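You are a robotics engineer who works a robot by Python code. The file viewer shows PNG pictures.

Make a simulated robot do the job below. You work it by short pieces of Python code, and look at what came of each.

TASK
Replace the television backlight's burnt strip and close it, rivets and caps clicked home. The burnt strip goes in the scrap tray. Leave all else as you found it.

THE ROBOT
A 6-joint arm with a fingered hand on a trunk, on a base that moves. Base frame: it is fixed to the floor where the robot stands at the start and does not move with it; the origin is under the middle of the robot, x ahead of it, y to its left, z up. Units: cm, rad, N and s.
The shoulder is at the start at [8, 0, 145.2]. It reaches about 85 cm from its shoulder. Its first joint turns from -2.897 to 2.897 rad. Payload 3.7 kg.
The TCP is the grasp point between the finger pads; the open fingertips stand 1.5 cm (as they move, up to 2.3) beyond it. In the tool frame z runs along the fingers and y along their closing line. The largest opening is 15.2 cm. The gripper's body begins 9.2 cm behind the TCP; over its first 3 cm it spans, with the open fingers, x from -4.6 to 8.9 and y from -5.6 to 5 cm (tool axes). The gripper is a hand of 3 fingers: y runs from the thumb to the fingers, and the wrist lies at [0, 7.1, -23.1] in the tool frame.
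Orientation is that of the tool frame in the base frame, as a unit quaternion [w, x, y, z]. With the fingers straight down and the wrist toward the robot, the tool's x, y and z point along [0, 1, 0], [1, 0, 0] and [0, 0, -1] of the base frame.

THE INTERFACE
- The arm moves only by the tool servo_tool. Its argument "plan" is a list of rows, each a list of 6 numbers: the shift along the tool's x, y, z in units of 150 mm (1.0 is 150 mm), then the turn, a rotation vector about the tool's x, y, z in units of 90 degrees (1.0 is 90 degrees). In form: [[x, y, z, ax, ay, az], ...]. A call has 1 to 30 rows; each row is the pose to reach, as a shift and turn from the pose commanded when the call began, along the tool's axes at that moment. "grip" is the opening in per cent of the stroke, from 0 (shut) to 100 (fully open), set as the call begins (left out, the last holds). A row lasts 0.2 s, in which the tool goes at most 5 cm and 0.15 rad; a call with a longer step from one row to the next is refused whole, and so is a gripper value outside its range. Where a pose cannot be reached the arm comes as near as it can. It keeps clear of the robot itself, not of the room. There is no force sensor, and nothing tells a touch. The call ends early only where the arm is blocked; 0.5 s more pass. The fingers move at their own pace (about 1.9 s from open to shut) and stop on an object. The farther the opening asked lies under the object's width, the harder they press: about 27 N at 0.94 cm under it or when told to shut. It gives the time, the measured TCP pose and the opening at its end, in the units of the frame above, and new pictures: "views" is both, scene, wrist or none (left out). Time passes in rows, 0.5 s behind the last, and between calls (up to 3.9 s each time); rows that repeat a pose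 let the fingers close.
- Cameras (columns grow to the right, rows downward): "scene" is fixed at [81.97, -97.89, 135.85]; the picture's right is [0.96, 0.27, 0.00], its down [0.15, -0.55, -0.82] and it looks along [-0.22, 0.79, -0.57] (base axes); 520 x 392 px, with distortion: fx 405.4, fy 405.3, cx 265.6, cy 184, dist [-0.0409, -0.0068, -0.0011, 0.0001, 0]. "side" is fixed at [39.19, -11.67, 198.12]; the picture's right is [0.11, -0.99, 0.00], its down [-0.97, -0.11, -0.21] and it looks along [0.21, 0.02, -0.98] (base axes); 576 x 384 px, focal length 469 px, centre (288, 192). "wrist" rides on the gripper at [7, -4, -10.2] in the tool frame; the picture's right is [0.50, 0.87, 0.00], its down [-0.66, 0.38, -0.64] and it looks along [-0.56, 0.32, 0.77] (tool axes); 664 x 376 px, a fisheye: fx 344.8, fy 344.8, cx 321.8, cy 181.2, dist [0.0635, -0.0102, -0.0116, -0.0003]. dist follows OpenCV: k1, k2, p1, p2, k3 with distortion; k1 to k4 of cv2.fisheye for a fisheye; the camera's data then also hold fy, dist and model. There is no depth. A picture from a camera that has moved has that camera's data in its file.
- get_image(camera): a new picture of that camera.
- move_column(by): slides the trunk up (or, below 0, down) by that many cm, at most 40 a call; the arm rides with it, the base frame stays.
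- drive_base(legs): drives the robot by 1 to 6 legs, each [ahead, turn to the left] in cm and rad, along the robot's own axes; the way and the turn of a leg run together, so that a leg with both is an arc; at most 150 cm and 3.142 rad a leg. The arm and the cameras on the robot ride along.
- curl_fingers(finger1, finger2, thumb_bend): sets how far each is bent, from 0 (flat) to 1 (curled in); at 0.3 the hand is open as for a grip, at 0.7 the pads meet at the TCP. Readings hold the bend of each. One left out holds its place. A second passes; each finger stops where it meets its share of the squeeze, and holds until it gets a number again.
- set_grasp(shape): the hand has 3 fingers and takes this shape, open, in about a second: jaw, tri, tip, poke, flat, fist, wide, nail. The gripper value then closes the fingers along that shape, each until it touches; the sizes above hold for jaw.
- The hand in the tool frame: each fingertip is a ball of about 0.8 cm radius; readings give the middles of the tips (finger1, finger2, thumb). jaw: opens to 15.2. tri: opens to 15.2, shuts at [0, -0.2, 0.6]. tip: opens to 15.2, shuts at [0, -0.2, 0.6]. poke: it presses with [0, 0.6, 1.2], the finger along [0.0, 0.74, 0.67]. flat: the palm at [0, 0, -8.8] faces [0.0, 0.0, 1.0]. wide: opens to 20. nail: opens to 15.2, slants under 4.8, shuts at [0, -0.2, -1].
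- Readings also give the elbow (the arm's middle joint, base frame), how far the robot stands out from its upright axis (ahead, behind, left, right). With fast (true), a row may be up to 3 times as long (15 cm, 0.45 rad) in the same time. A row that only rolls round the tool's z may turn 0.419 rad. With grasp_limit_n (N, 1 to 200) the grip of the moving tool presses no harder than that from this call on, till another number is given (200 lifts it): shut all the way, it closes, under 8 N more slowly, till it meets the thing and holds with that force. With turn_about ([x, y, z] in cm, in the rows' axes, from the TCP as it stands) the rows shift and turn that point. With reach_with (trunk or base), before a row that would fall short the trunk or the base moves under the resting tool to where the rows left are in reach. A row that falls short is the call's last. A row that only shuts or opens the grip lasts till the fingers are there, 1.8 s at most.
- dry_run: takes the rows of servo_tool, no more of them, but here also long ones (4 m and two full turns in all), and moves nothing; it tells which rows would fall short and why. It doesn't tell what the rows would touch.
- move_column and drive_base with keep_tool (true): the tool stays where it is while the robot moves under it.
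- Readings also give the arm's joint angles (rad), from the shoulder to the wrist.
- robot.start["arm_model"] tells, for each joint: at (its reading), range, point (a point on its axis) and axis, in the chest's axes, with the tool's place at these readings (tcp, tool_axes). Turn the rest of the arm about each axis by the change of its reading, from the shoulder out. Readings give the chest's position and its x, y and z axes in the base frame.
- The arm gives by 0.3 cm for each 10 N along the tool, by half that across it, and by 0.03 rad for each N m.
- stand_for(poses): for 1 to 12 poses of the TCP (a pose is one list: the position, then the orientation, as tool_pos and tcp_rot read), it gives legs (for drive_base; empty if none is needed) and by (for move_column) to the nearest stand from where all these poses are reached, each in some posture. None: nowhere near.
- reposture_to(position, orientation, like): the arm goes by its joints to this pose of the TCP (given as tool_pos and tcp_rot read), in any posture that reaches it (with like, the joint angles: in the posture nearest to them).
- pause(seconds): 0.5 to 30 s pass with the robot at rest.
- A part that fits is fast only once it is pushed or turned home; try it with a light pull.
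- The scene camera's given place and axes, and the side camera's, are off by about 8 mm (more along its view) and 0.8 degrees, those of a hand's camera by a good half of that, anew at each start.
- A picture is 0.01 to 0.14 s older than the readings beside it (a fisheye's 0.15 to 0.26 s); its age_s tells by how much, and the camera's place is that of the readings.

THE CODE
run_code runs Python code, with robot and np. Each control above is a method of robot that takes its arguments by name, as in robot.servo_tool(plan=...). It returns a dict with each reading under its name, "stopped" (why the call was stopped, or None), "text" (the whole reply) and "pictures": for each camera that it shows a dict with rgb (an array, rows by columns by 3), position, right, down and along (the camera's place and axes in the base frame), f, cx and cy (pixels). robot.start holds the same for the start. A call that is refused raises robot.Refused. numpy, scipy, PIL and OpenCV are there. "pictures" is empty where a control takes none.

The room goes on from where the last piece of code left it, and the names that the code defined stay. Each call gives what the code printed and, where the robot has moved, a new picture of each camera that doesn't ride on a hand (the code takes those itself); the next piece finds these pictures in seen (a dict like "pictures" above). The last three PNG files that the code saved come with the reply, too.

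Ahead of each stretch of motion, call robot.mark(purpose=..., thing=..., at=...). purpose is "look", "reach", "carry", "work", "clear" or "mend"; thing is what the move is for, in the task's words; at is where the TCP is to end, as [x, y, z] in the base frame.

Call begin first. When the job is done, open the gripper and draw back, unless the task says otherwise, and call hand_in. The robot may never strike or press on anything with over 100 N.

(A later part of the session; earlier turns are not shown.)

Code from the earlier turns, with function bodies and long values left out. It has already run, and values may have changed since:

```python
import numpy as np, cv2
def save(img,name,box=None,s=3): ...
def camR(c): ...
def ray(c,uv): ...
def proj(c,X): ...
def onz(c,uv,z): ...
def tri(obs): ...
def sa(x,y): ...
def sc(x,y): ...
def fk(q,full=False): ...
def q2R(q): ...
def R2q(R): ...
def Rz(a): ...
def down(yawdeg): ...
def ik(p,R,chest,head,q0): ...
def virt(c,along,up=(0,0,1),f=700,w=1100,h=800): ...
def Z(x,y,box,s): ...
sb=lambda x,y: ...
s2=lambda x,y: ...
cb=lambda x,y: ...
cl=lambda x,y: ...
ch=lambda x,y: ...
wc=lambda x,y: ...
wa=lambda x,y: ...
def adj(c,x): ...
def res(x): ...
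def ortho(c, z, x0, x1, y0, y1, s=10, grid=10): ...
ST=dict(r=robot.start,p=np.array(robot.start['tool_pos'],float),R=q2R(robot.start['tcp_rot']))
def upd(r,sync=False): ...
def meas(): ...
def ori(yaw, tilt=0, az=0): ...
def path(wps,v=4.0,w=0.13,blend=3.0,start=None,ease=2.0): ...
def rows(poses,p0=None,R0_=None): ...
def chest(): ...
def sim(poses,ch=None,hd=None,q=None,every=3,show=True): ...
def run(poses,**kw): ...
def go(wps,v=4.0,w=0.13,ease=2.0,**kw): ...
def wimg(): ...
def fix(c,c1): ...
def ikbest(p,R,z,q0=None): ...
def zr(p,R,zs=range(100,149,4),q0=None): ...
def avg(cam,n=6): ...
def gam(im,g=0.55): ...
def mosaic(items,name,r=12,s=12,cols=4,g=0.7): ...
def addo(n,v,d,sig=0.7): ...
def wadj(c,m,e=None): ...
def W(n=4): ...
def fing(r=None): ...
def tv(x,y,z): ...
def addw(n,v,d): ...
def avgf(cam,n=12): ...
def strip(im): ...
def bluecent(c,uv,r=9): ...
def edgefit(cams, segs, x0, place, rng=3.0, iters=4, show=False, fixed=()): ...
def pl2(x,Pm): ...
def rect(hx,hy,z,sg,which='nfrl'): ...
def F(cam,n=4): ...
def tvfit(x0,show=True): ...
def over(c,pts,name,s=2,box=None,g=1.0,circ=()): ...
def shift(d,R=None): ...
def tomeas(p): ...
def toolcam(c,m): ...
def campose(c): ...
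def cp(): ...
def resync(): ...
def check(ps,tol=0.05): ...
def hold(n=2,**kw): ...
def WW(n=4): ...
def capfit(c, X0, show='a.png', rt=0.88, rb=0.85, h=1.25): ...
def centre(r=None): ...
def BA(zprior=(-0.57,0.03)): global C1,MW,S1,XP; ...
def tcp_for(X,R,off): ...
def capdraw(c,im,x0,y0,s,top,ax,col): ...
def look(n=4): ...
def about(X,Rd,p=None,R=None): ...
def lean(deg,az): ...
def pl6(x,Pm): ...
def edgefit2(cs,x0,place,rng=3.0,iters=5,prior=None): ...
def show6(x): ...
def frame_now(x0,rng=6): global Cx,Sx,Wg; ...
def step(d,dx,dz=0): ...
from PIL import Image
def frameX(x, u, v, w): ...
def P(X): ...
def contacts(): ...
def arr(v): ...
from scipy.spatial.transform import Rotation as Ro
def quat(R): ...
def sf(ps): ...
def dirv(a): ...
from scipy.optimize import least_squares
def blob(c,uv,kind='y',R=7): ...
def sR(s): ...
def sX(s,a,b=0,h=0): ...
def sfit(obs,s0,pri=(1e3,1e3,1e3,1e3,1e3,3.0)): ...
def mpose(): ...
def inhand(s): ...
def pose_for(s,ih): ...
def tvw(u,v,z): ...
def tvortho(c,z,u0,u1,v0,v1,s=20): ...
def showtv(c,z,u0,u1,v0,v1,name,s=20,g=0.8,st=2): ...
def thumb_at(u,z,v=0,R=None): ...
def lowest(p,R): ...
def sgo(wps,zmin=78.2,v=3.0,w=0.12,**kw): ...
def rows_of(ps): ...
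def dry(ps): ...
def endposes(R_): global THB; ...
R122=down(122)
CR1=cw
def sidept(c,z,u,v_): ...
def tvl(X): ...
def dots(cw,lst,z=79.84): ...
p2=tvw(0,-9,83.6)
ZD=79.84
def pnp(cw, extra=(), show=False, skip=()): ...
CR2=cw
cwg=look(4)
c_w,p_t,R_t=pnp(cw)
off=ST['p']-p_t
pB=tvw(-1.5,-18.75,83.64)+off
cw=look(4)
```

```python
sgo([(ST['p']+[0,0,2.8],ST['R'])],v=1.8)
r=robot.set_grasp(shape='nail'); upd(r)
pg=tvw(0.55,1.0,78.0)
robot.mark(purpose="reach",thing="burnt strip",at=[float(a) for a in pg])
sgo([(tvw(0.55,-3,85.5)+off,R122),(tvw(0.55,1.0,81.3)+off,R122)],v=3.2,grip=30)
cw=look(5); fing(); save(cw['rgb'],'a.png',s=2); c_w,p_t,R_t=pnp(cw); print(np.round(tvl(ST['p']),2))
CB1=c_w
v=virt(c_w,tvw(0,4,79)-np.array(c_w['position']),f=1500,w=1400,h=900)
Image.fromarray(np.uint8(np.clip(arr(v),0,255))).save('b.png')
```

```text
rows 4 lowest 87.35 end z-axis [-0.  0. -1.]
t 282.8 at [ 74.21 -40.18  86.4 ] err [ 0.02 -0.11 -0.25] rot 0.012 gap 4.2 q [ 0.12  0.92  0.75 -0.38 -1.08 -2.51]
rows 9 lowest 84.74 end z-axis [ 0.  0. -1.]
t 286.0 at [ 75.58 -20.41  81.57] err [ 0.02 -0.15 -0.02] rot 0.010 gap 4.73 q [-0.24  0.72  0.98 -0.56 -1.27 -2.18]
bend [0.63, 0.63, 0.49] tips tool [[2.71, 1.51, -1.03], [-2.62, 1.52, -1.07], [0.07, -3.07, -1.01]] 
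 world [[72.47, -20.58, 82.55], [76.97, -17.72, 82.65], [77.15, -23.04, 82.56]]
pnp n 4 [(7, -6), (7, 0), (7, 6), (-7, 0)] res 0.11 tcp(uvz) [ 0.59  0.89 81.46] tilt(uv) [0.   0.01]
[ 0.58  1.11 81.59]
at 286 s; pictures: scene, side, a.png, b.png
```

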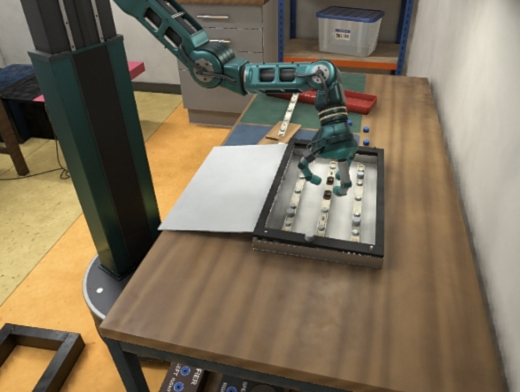

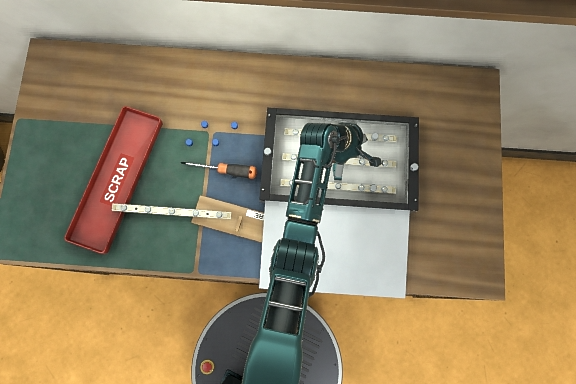

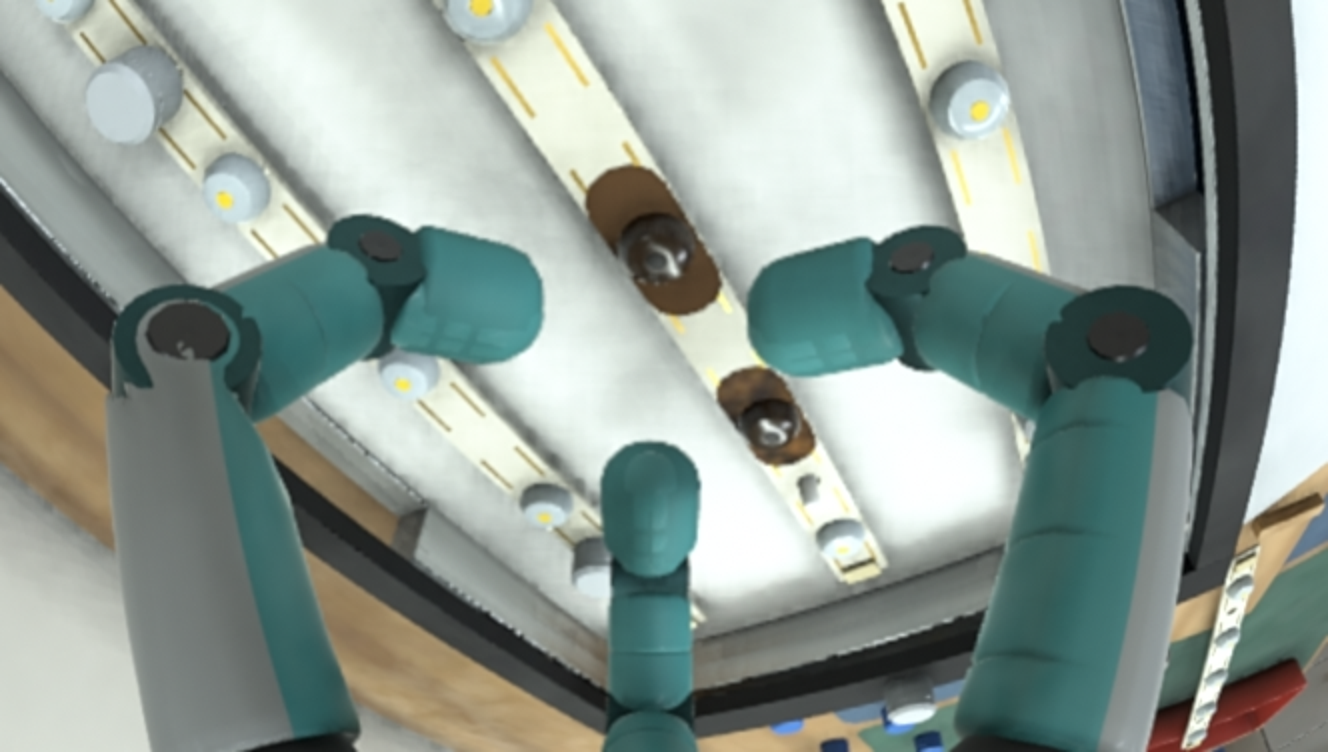

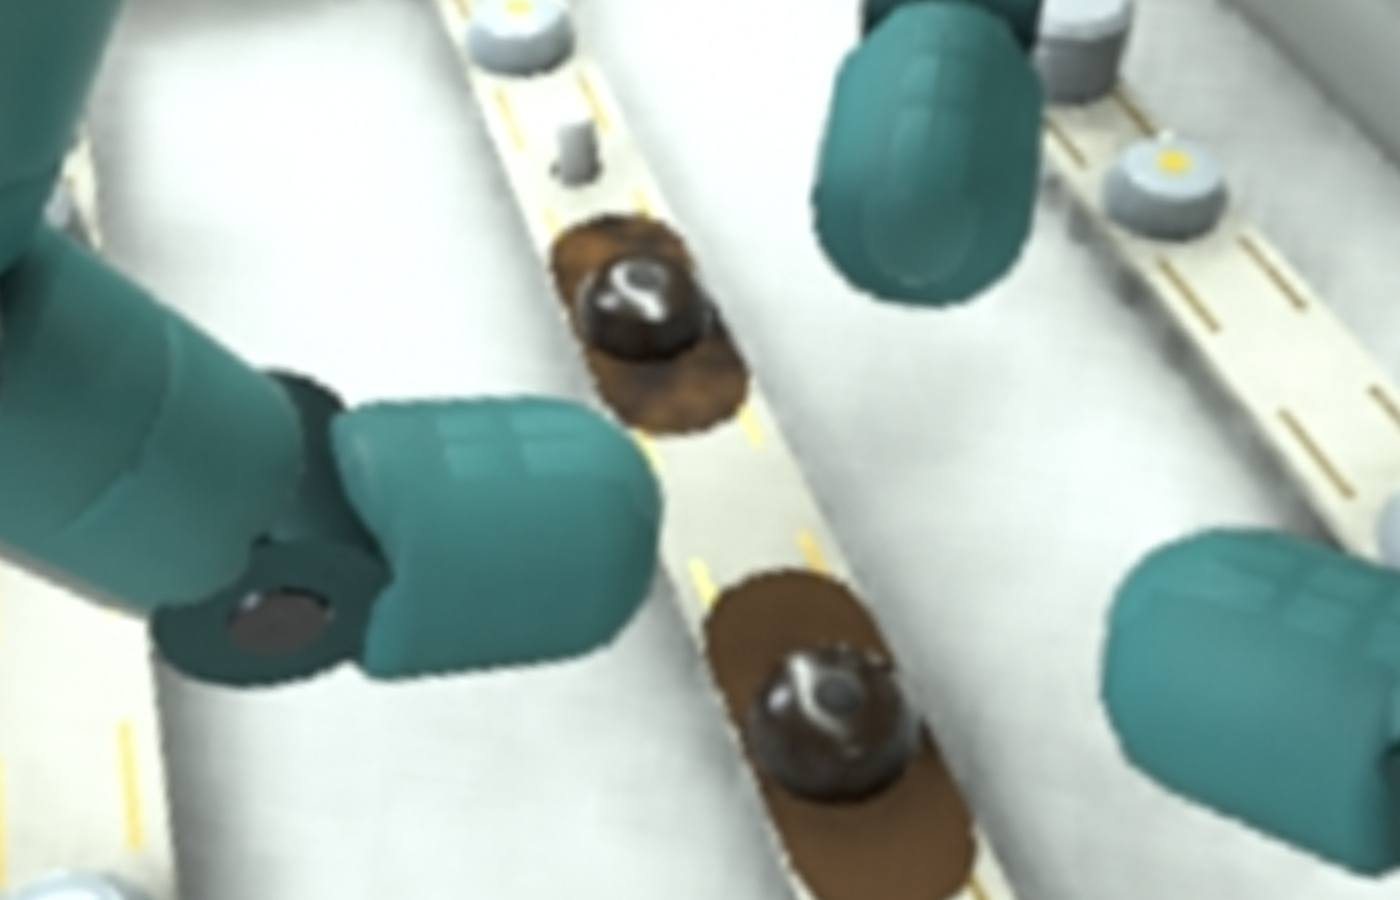

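```python
v=virt(c_w,tvw(1,17.6,79)-np.array(c_w['position']),f=2200,w=1200,h=600)
pts3=[tvw(u_,17.6,z) for u_ in (-2,0,2,4) for z in (78.2,78.6,80.87)]
over(v,pts3,'a.png',s=1,g=1.4)
cwR=pnp(CR2)[0] if False else CR1
v=virt(CR1,tvw(-9,16,79)-np.array(CR1['position']),f=2200,w=1200,h=800)
pts3=[tvw(u_,v_,z) for u_,v_ in ((-10.9,17.6),(-10.9,14),(-6,17.6)) for z in (78.2,78.6,80.87)]
over(v,[p_+dirv(2)*0.13 for p_ in pts3],'b.png',s=1,g=1.0)
```

```text
at 286 s; pictures: a.png, b.png
```

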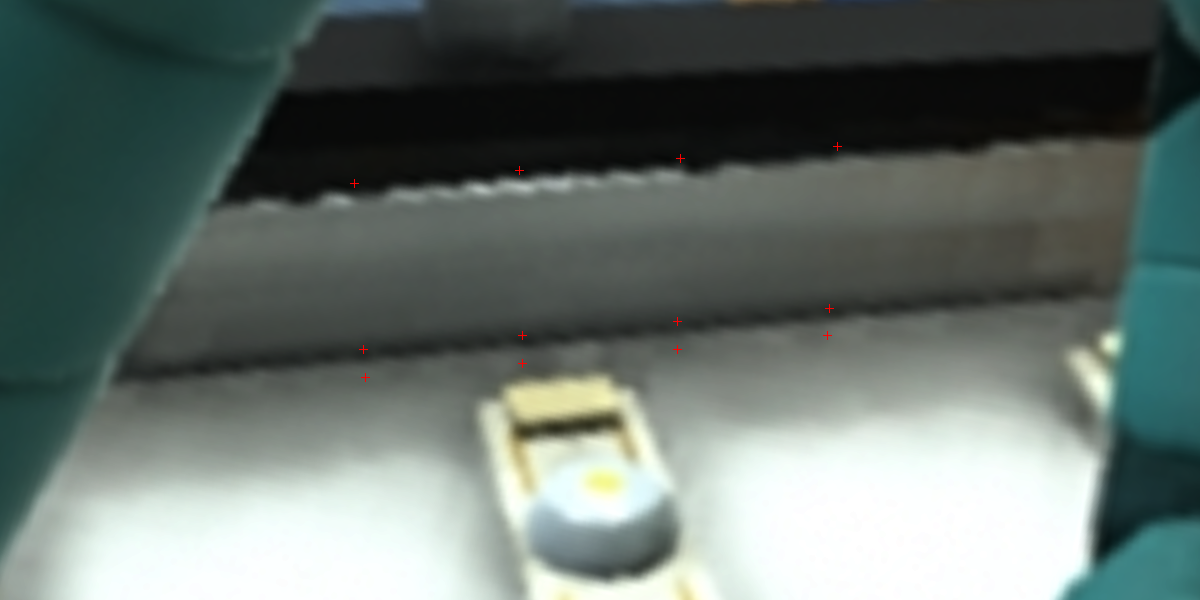

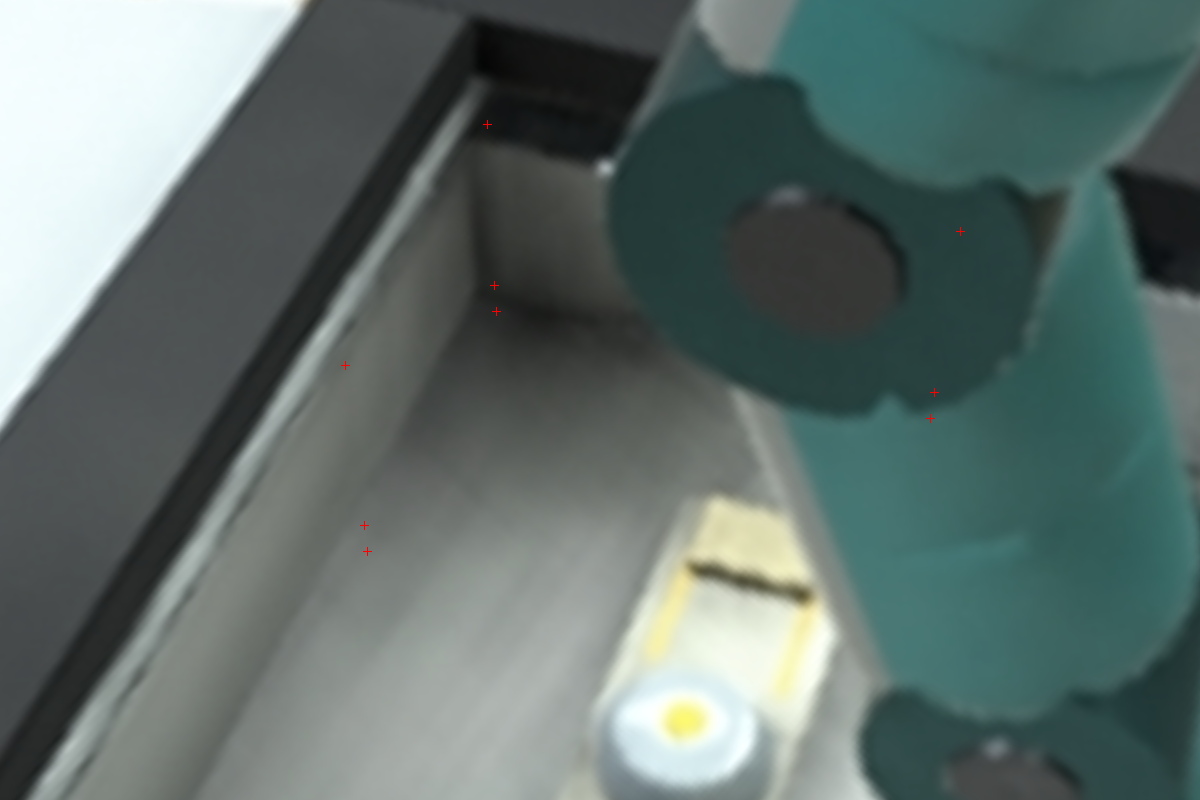

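```python
sgo([(ST['p']+[-0.02,0.1,-3.3],ST['R'])],v=1.1,zmin=78)
cw=look(4); fing(); c_w,p_t,R_t=pnp(cw); print(ST['r']['chest axes'][2],ST['r']['finger_gap'])
save(cw['rgb'],'a.png',s=2)
```

```text
rows 5 lowest 81.44 end z-axis [ 0.  0. -1.]
t 287.7 at [ 75.53 -20.22  78.44] err [-0.01 -0.06  0.15] rot 0.010 gap 4.76 q [-0.25  0.73  0.83 -0.58 -1.16 -2.09]
bend [0.62, 0.63, 0.49] tips tool [[2.79, 1.73, -0.99], [-2.62, 1.52, -1.07], [0.07, -3.07, -1.01]] 
 world [[72.27, -20.26, 79.42], [76.95, -17.55, 79.56], [77.13, -22.87, 79.47]]
pnp n 4 [(7, -6), (7, 0), (7, 6), (-7, 0)] res 0.12 tcp(uvz) [ 0.56  1.1  78.26] tilt(uv) [0.01 0.01]
[-0.0009, 0.0002, 1.0] 4.53
at 288 s; pictures: scene, side, a.png
```

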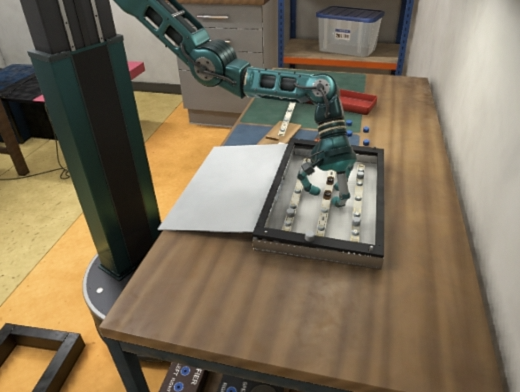

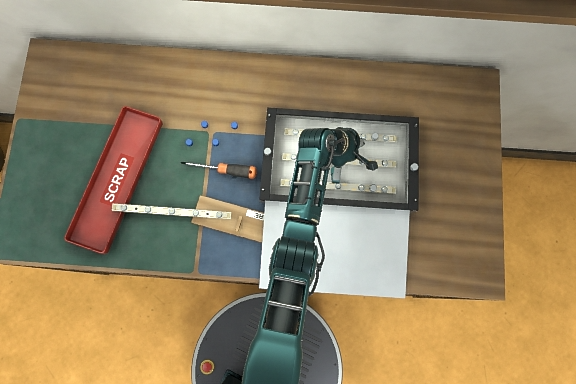

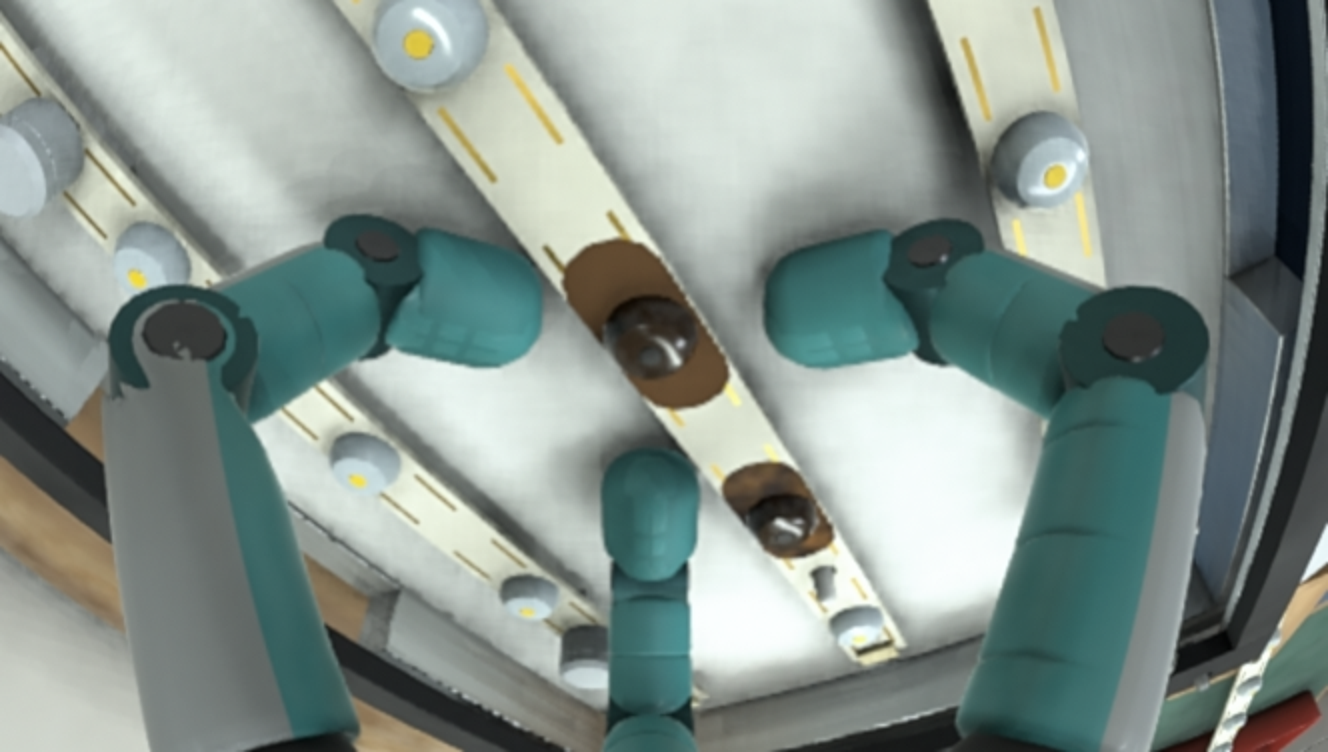

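```python
sgo([(ST['p']+[0,0,0.14],ST['R'])],v=0.5,zmin=78,grip=16.5)
cw0=look(3); fing(); print(ST['r']['finger_gap'],ST['r']['chest axes'][2])
robot.mark(purpose="work",thing="burnt strip",at=[75.5,-20.3,80.0])
sgo([(ST['p']+[0,0,0.6],ST['R'])],v=0.4,zmin=78)
cw=look(4); fing(); c_w,p_t,R_t=pnp(cw)
Image.fromarray(np.uint8(np.vstack([cw0['rgb'],cw['rgb']]))).resize((1062,1203),Image.BICUBIC).save('a.png')
def dotuv(c,X_,R=8):
    uv=np.ravel(proj(c,X_)); return blob(c,uv,R=R)
for v_ in (-6,12): print(v_,np.round(tvl(onz(c_w,dotuv(c_w,tvw(0,v_,ZD+0.4),12),ZD)),2))
```

```text
rows 3 lowest 81.48 end z-axis [ 0.  0. -1.]
t 289.3 at [ 75.54 -20.24  78.4 ] err [-0.   -0.08 -0.03] rot 0.012 gap 2.72 q [-0.25  0.73  0.83 -0.58 -1.16 -2.1 ]
bend [0.7, 0.73, 0.56] tips tool [[1.76, 0.97, -1.1], [-1.28, 0.76, -1.34], [-0.04, -1.86, -1.26]] 
 world [[73.63, -20.3, 79.62], [76.31, -18.85, 79.9], [76.66, -21.73, 79.8]]
2.37 [-0.0008, 0.0001, 1.0]
rows 4 lowest 81.65 end z-axis [ 0.  0. -1.]
t 291.0 at [ 75.65 -20.25  78.98] err [ 0.11 -0.09 -0.05] rot 0.012 gap 2.52 q [-0.25  0.73  0.86 -0.58 -1.18 -2.11]
bend [0.69, 0.69, 0.55] tips tool [[1.78, 1.03, -1.02], [-1.92, 1.17, -0.97], [-0.01, -2.18, -1.0]] 
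 world [[73.59, -20.34, 79.98], [76.64, -18.24, 79.97], [76.81, -22.09, 79.98]]
pnp n 4 [(7, -6), (7, 0), (7, 6), (-7, 0)] res 0.16 tcp(uvz) [ 0.63  1.13 78.83] tilt(uv) [0.01 0.01]
-6 [ 0.07 -5.94 79.84]
12 [-0.01 13.58 79.84]
at 292 s; pictures: scene, side, a.png
```

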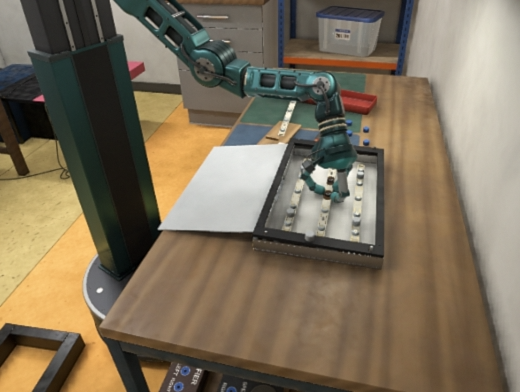

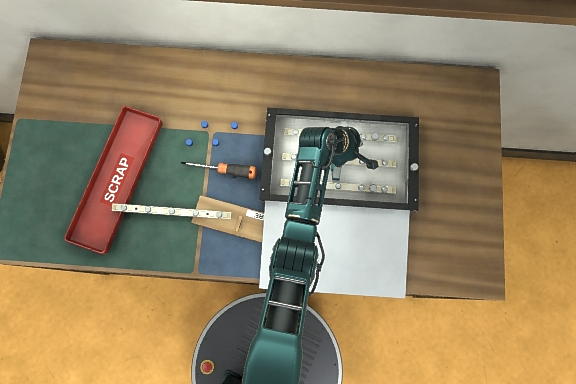

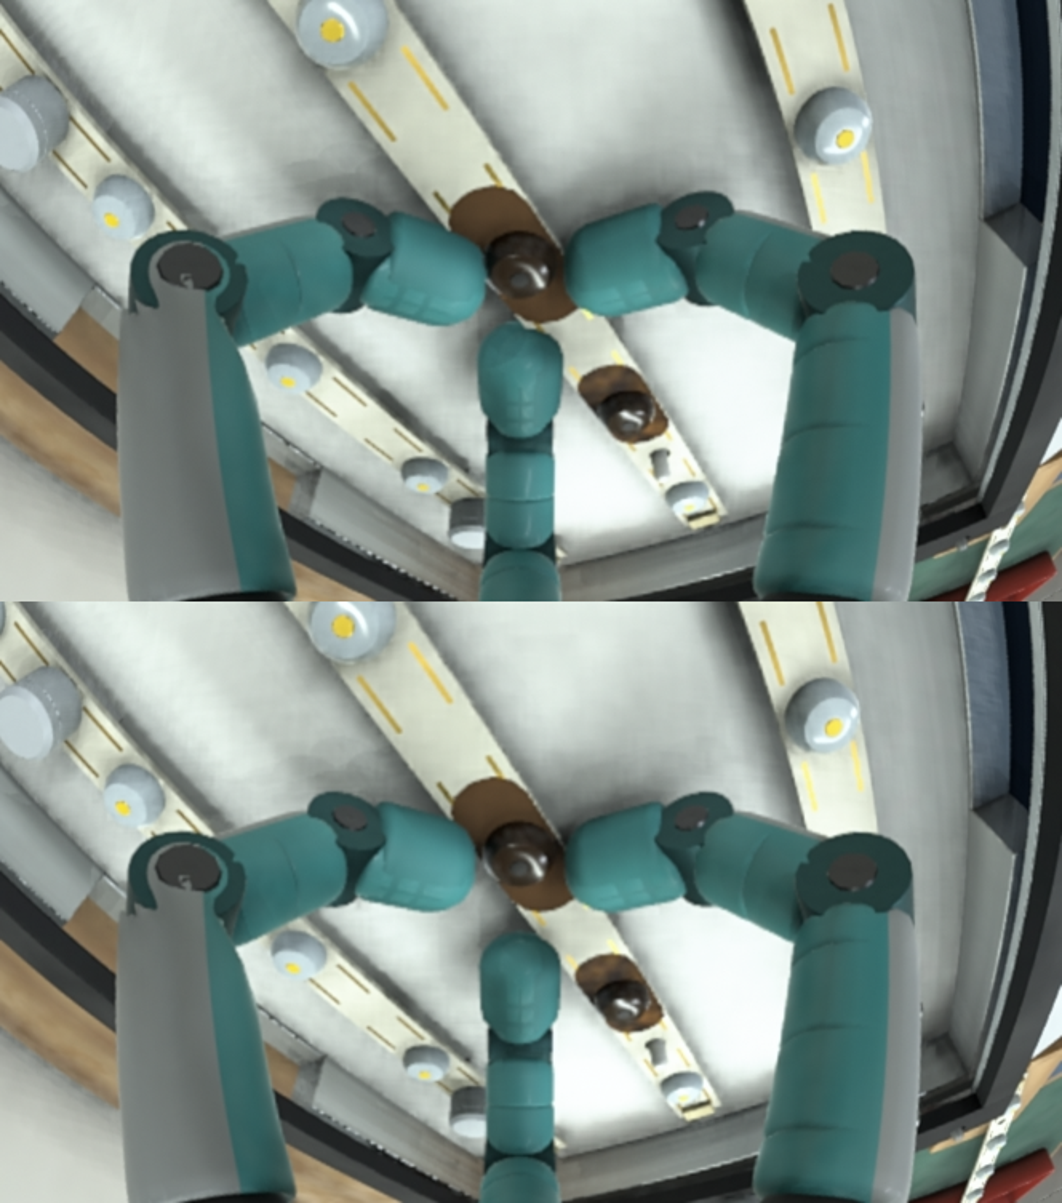

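```python
robot.mark(purpose="mend",thing="burnt strip",at=[75.5,-20.3,78.3])
hold(1,grip=27)
sgo([(ST['p']+[-0.05,0,-0.72],ST['R'])],v=0.5,zmin=78)
print(ST['r']['chest axes'][2]); fing()
hold(3,grip=0,grasp_limit_n=5)
cw0=look(3); fing(); print(ST['r']['finger_gap'],ST['r']['chest axes'][2])
r=robot.pause(seconds=0.5); upd(r); fing(); print(r['finger_gap'],r['chest axes'][2])
cw0=WW(3); save(cw0['rgb'],'a.png',s=2); c_w,p_t,R_t=pnp(cw0)
```

```text
t 292.3 at [ 75.65 -20.25  78.98] err [ 0.11 -0.09 -0.05] rot 0.012 gap 3.86 q [-0.25  0.73  0.86 -0.58 -1.18 -2.11]
rows 4 lowest 81.46 end z-axis [ 0.  0. -1.]
t 293.3 at [ 75.65 -20.24  78.45] err [ 0.16 -0.08  0.14] rot 0.014 gap 3.98 q [-0.25  0.73  0.83 -0.58 -1.16 -2.1 ]
[-0.0005, 0.0001, 1.0]
bend [0.64, 0.64, 0.5] tips tool [[2.47, 1.44, -1.0], [-2.52, 1.41, -1.03], [-0.04, -2.92, -1.08]] 
 world [[72.78, -20.35, 79.42], [77.02, -17.71, 79.51], [77.23, -22.69, 79.53]]
t 294.4 at [ 75.68 -20.19  78.48] err [ 0.19 -0.03  0.17] rot 0.014 gap 2.24 q [-0.25  0.73  0.84 -0.58 -1.16 -2.1 ]
bend [0.67, 0.72, 0.6] tips tool [[2.06, 1.2, -0.97], [-1.17, 0.72, -0.92], [0.04, -1.38, -0.97]] 
 world [[73.48, -20.3, 79.38], [76.46, -18.97, 79.38], [76.56, -21.39, 79.41]]
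1.58 [0.0001, 0.0002, 1.0]
bend [0.66, 0.73, 0.62] tips tool [[2.26, 1.31, -1.0], [-0.91, 0.57, -0.84], [0.03, -0.91, -0.93]] 
 world [[73.4, -20.26, 79.59], [76.47, -19.19, 79.48], [76.47, -20.94, 79.56]]
0.85 [0.0003, 0.0003, 1.0]
pnp n 4 [(7, -6), (7, 0), (7, 6), (-7, 0)] res 0.22 tcp(uvz) [ 0.87  1.23 78.42] tilt(uv) [0.01 0.01]
at 295 s; pictures: scene, side, a.png
```

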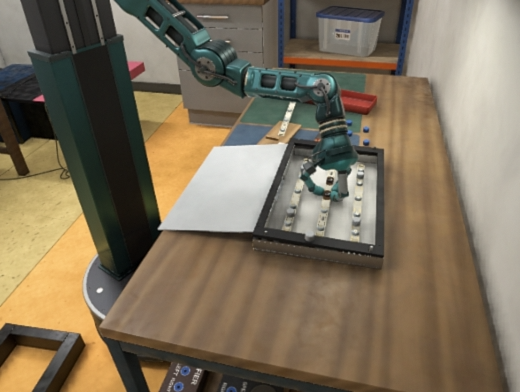

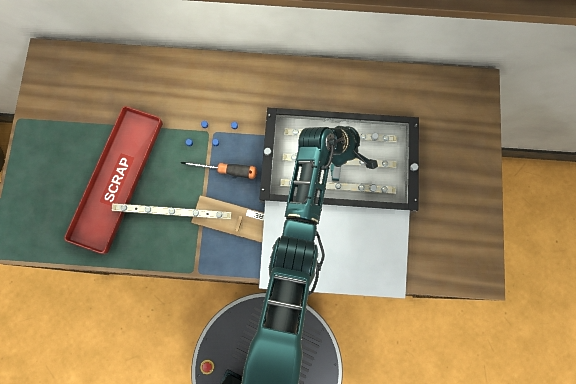

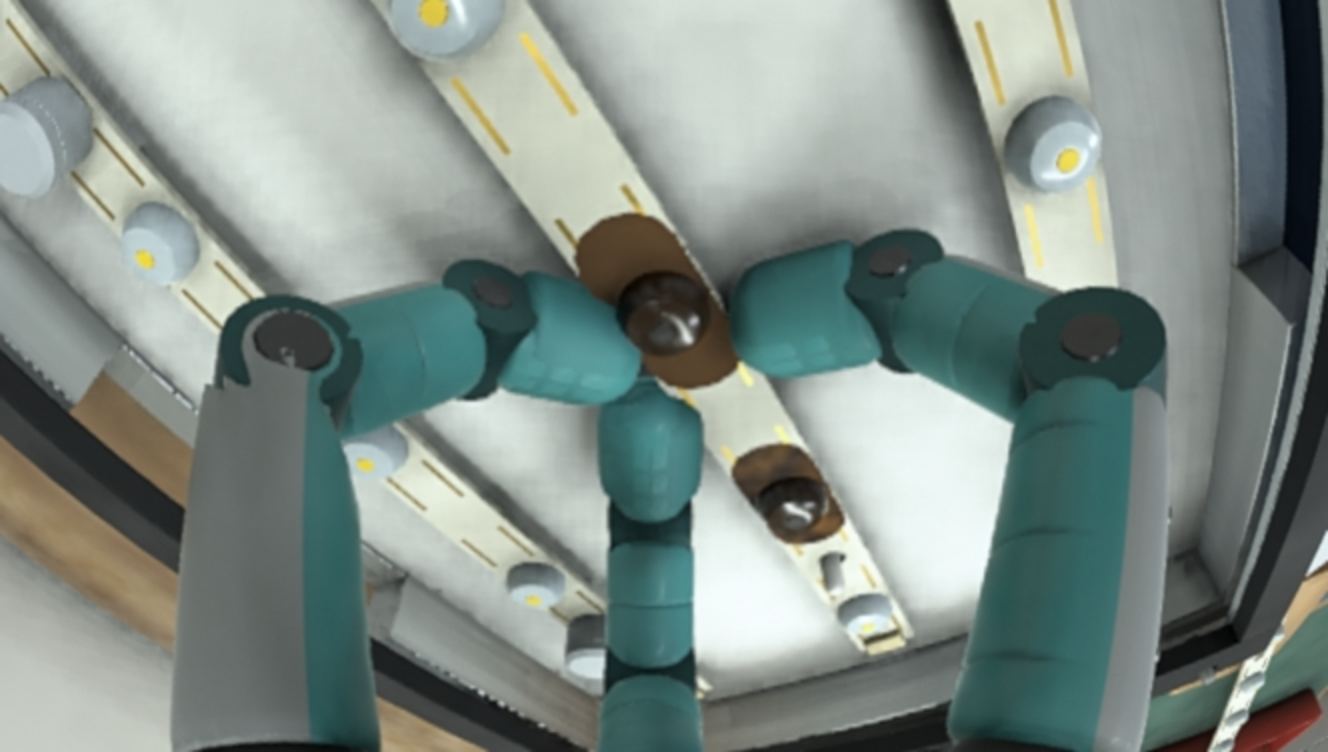

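```python
robot.mark(purpose="work",thing="burnt strip",at=[75.8,-20.2,80.0])
sgo([(ST['p']+dirv(2)*0.28+[0,0.05,0.15],ST['R']),(ST['p']+dirv(2)*0.3+[0,0.05,0.75],ST['R'])],v=0.3,zmin=78)
cw=look(4); fing(); c_w,p_t,R_t=pnp(cw); print(ST['r']['chest axes'][2])
Image.fromarray(np.uint8(np.vstack([cw0['rgb'],cw['rgb']]))).resize((1062,1203),Image.BICUBIC).save('a.png')
```

```text
rows 5 lowest 81.49 end z-axis [ 0.  0. -1.]
t 296.6 at [ 75.81 -20.08  78.85] err [ 0.02  0.02 -0.21] rot 0.010 gap 0.8 q [-0.25  0.74  0.84 -0.58 -1.17 -2.1 ]
bend [0.68, 0.75, 0.89] tips tool [[2.05, 1.24, -0.92], [-0.73, 0.43, -1.02], [0.01, -0.79, -1.05]] 
 world [[73.41, -20.12, 79.8], [76.19, -19.33, 79.92], [76.22, -20.75, 79.94]]
pnp n 4 [(7, -6), (7, 0), (7, 6), (-7, 0)] res 0.17 tcp(uvz) [ 0.9   1.17 78.74] tilt(uv) [0.01 0.01]
[0.0007, 0.0, 1.0]
at 297 s; pictures: scene, side, a.png
```

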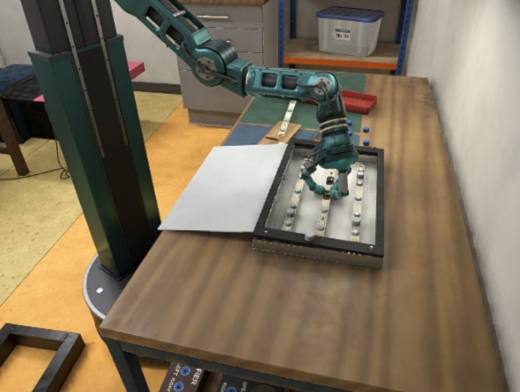

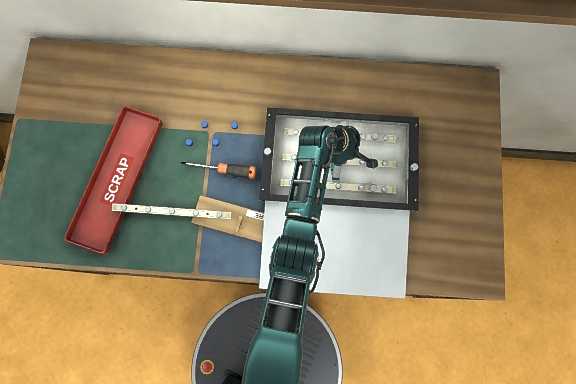

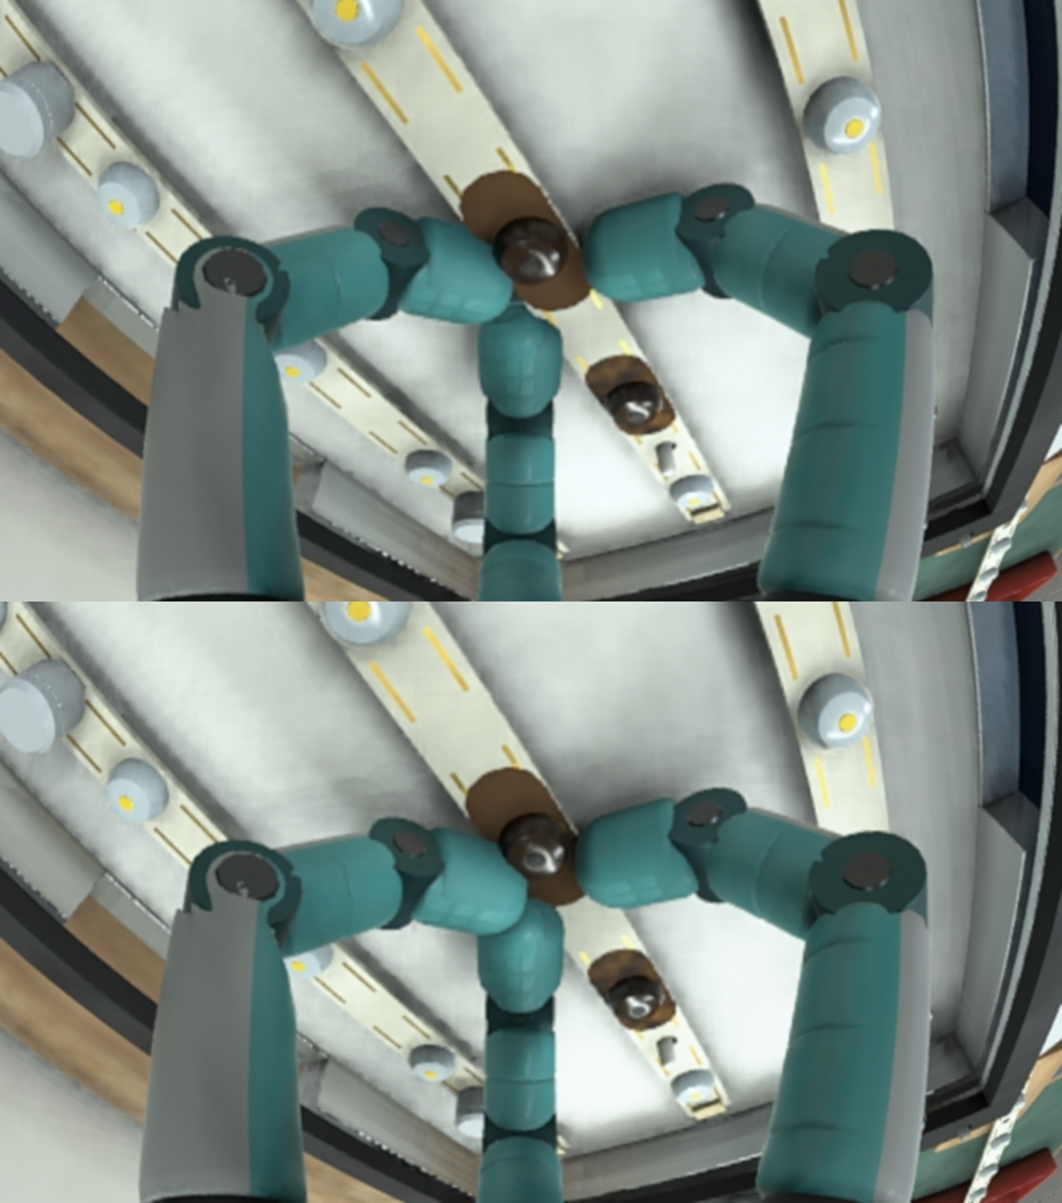

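```python
def sdots(c,guess,R=5):
    for v_,uv in guess.items():
        b=blob(c,np.array(uv),R=R); d=np.ravel(ray(c,b)) if not isinstance(ray(c,b),tuple) else np.ravel(ray(c,b)[1])
        o=tvl(c['position']); dl=np.array([d@dirv(1.97),d@dirv(91.97),d[2]])
        t=(v_-o[1])/dl[1] if abs(dl[1])>0.2 else (0-o[0])/dl[0]
        print(v_,np.round(b,1),np.round(o+t*dl,2))
sdots(c_w,{-6:(224,5),12:(433,307)},4)
c0_,_,_=pnp(cw0); sdots(c0_,{-6:(216,5),12:(433,313)},4)
sdots(CB1,{-6:(240,3),12:(422,274)},4)
v=virt(c_w,tvw(0,5,79.3)-np.array(c_w['position']),f=2000,w=1300,h=1000)
Image.fromarray(np.uint8(np.clip(arr(v),0,255))).save('a.png')
cc=F('scene',6); save(gam(cc['rgb'],1.3),'b.png',s=10,box=(285,150,375,245))
```

```text
-6 [224.7   4.7] [ 0.   -5.95 79.48]
12 [434.5 309.1] [-0.1  12.   79.87]
pnp n 4 [(7, -6), (7, 0), (7, 6), (-7, 0)] res 0.22 tcp(uvz) [ 0.67  1.25 78.75] tilt(uv) [0.   0.01]
-6 [216.1   2.4] [ 0.   -6.09 79.54]
12 [433.6 313.5] [-0.07 12.   79.82]
-6 [240.4   1.8] [ 0.   -5.94 79.81]
12 [421.  274.8] [-0.02 12.   79.89]
at 297 s; pictures: a.png, b.png
```

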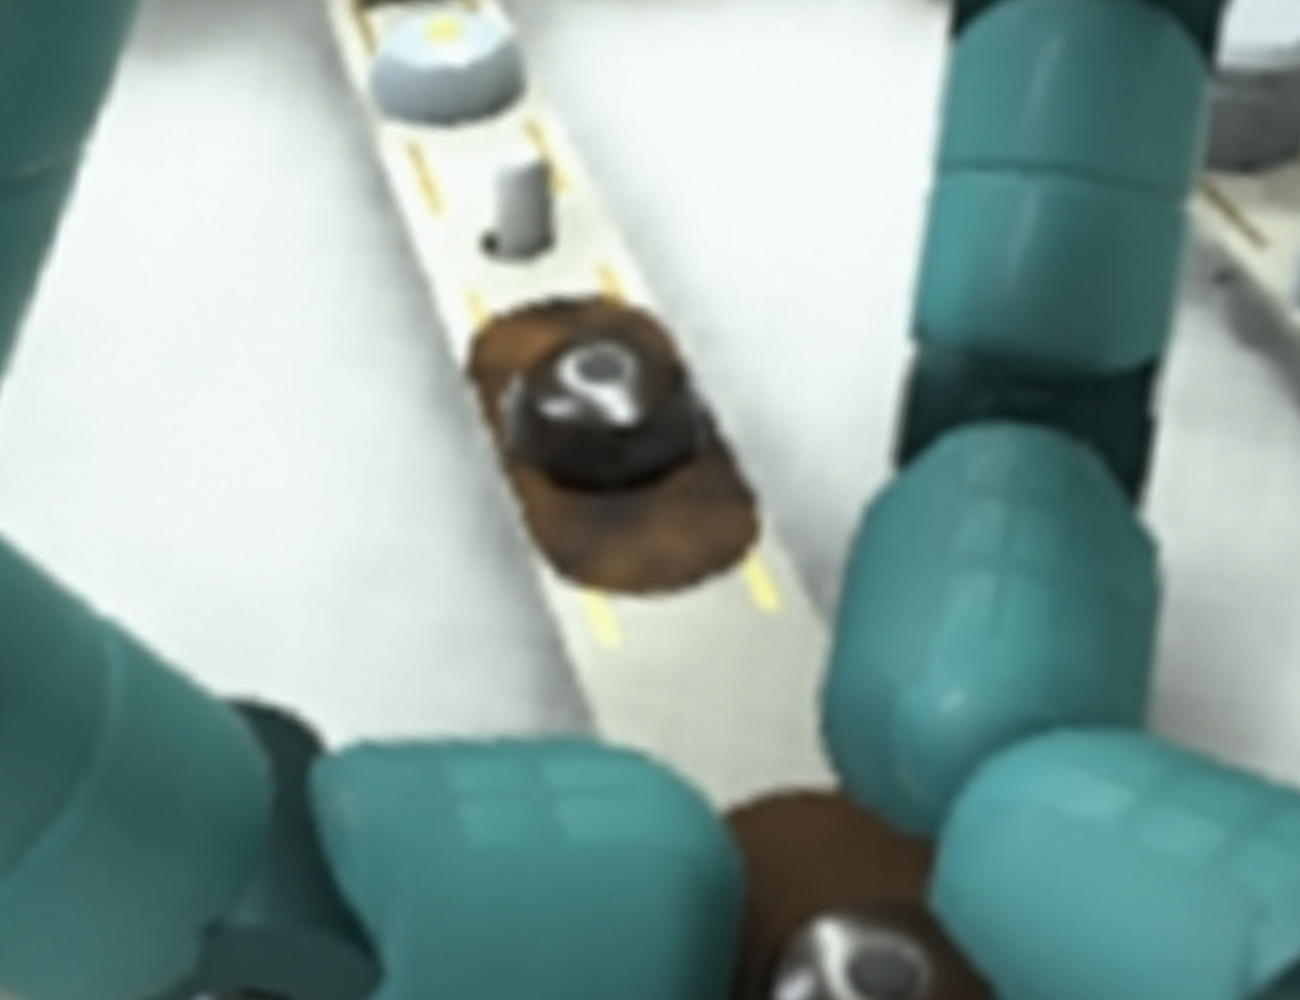

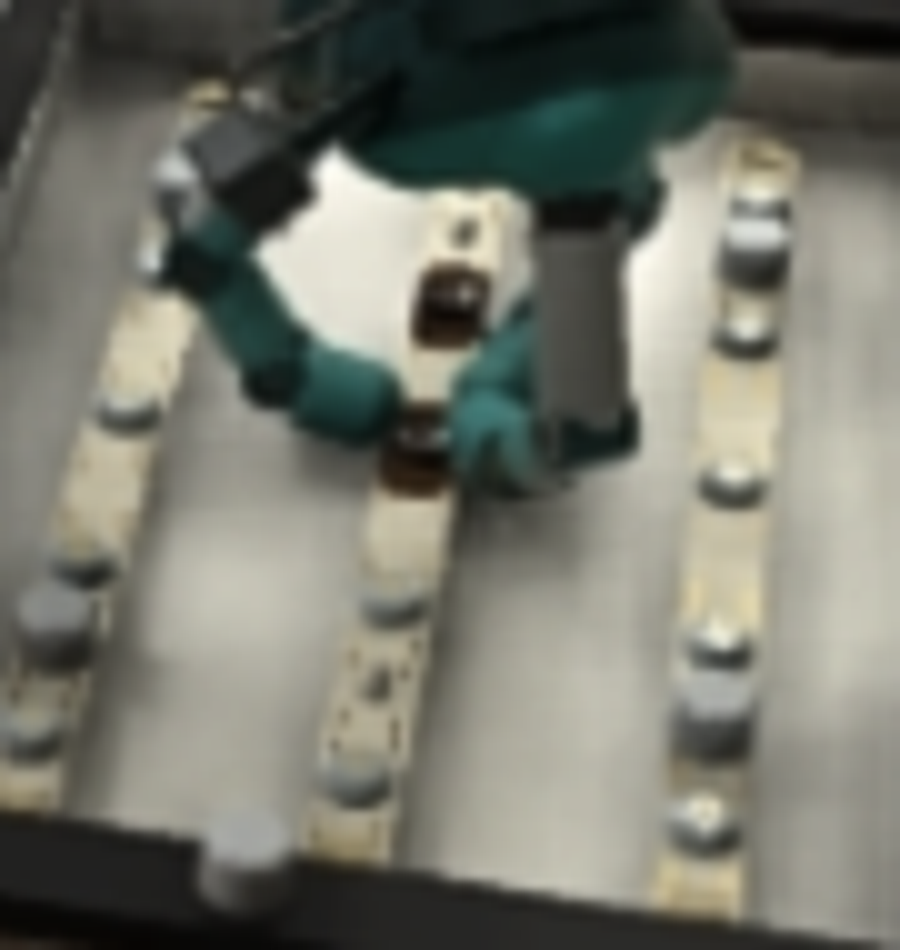

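```python
robot.mark(purpose="mend",thing="burnt strip",at=[76.15,-20.1,78.3])
hold(2,grip=31)
cw=look(3); c_w,p_t,R_t=pnp(cw); fing(); print(np.round(tvl(ST['p']),2),ST['r']['chest axes'][2])
d_=tvw(1.17,1.3,78.22)-p_t; print(d_)
sgo([(ST['p']+d_,ST['R'])],v=0.35,zmin=78)
cw=look(3); c_w,p_t,R_t=pnp(cw); fing(); print(ST['r']['chest axes'][2]); save(cw['rgb'],'a.png',s=2)
```

```text
t 298.4 at [ 75.86 -20.17  79.01] err [ 0.07 -0.07 -0.05] rot 0.011 gap 4.82 q [-0.25  0.74  0.84 -0.58 -1.17 -2.1 ]
pnp n 4 [(7, -6), (7, 0), (7, 6), (-7, 0)] res 0.14 tcp(uvz) [ 0.88  1.17 78.82] tilt(uv) [0.01 0.01]
bend [0.62, 0.62, 0.48] tips tool [[2.87, 1.56, -0.99], [-2.76, 1.57, -1.08], [-0.05, -3.17, -1.01]] 
 world [[72.6, -20.39, 79.98], [77.36, -17.38, 80.12], [77.6, -22.83, 80.01]]
[ 0.81  1.26 79.06] [0.0, 0.0, 1.0]
[ 0.28  0.14 -0.6 ]
rows 4 lowest 81.61 end z-axis [ 0.  0. -1.]
t 300.1 at [ 76.09 -20.05  78.53] err [ 0.01 -0.08  0.07] rot 0.011 gap 4.81 q [-0.25  0.76  0.79 -0.59 -1.14 -2.08]
pnp n 4 [(7, -6), (7, 0), (7, 6), (-7, 0)] res 0.32 tcp(uvz) [ 1.12  1.29 78.3 ] tilt(uv) [0.01 0.01]
bend [0.62, 0.62, 0.48] tips tool [[2.87, 1.56, -0.99], [-2.76, 1.57, -1.08], [-0.05, -3.17, -1.01]] 
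 world [[72.82, -20.27, 79.48], [77.58, -17.26, 79.62], [77.82, -22.71, 79.51]]
[-0.0003, 0.0, 1.0]
at 301 s; pictures: scene, side, a.png
```

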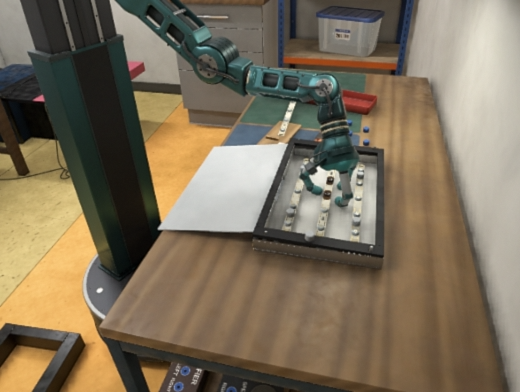

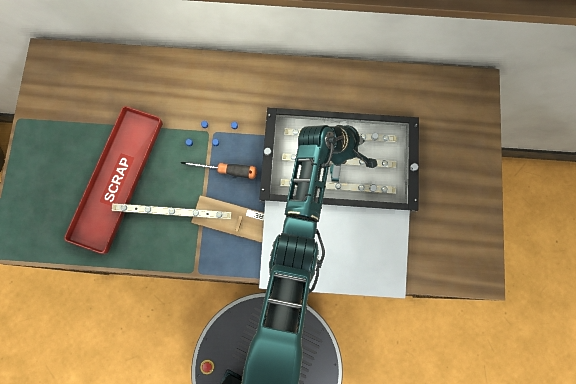

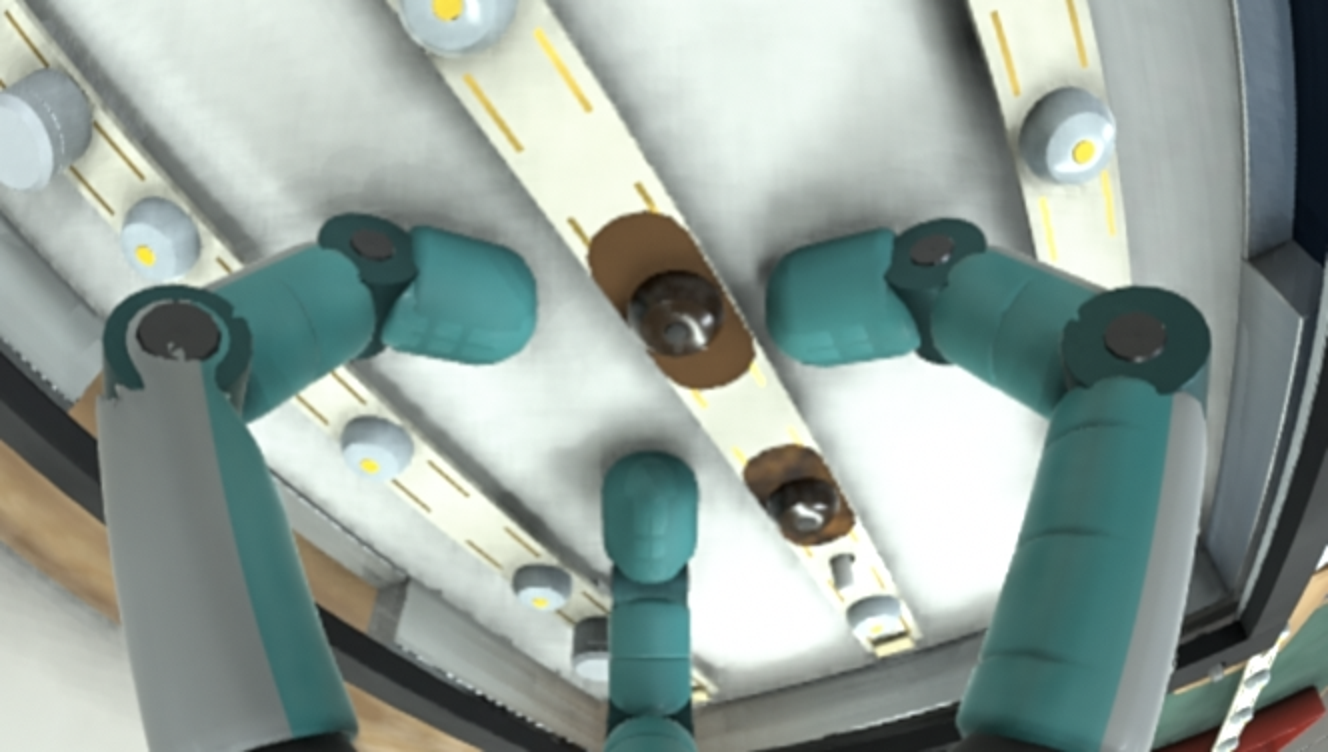

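```python
hold(4,grip=0,grasp_limit_n=5); fing()
r=robot.pause(seconds=1.0); upd(r); fing(); print(r['finger_gap'],r['chest axes'][2])
cw0=WW(3); save(cw0['rgb'],'a.png',s=2); c_w,p_t,R_t=pnp(cw0); print(np.round(tvl(ST['p']),2))
sdots(c_w,{12:(440,314)},4)
```

```text
t 302.3 at [ 76.1  -20.04  78.51] err [ 0.02 -0.07  0.05] rot 0.011 gap 2.19 q [-0.25  0.76  0.78 -0.59 -1.14 -2.08]
bend [0.65, 0.73, 0.58] tips tool [[2.34, 1.36, -1.02], [-1.15, 0.6, -0.98], [-0.03, -1.71, -1.0]] 
 world [[73.39, -20.15, 79.51], [76.75, -18.93, 79.5], [77.03, -21.48, 79.5]]
bend [0.64, 0.75, 0.63] tips tool [[2.36, 1.43, -1.01], [-0.65, 0.41, -0.93], [0.03, -0.78, -0.99]] 
 world [[73.46, -19.95, 79.6], [76.55, -19.19, 79.55], [76.61, -20.56, 79.6]]
0.87 [-0.0004, 0.0003, 1.0]
pnp n 4 [(7, -6), (7, 0), (7, 6), (-7, 0)] res 0.23 tcp(uvz) [ 1.21  1.42 78.38] tilt(uv) [0.01 0.01]
[ 1.1   1.39 78.46]
12 [437.3 311.6] [ 0.02 12.   79.84]
at 303 s; pictures: scene, side, a.png
```

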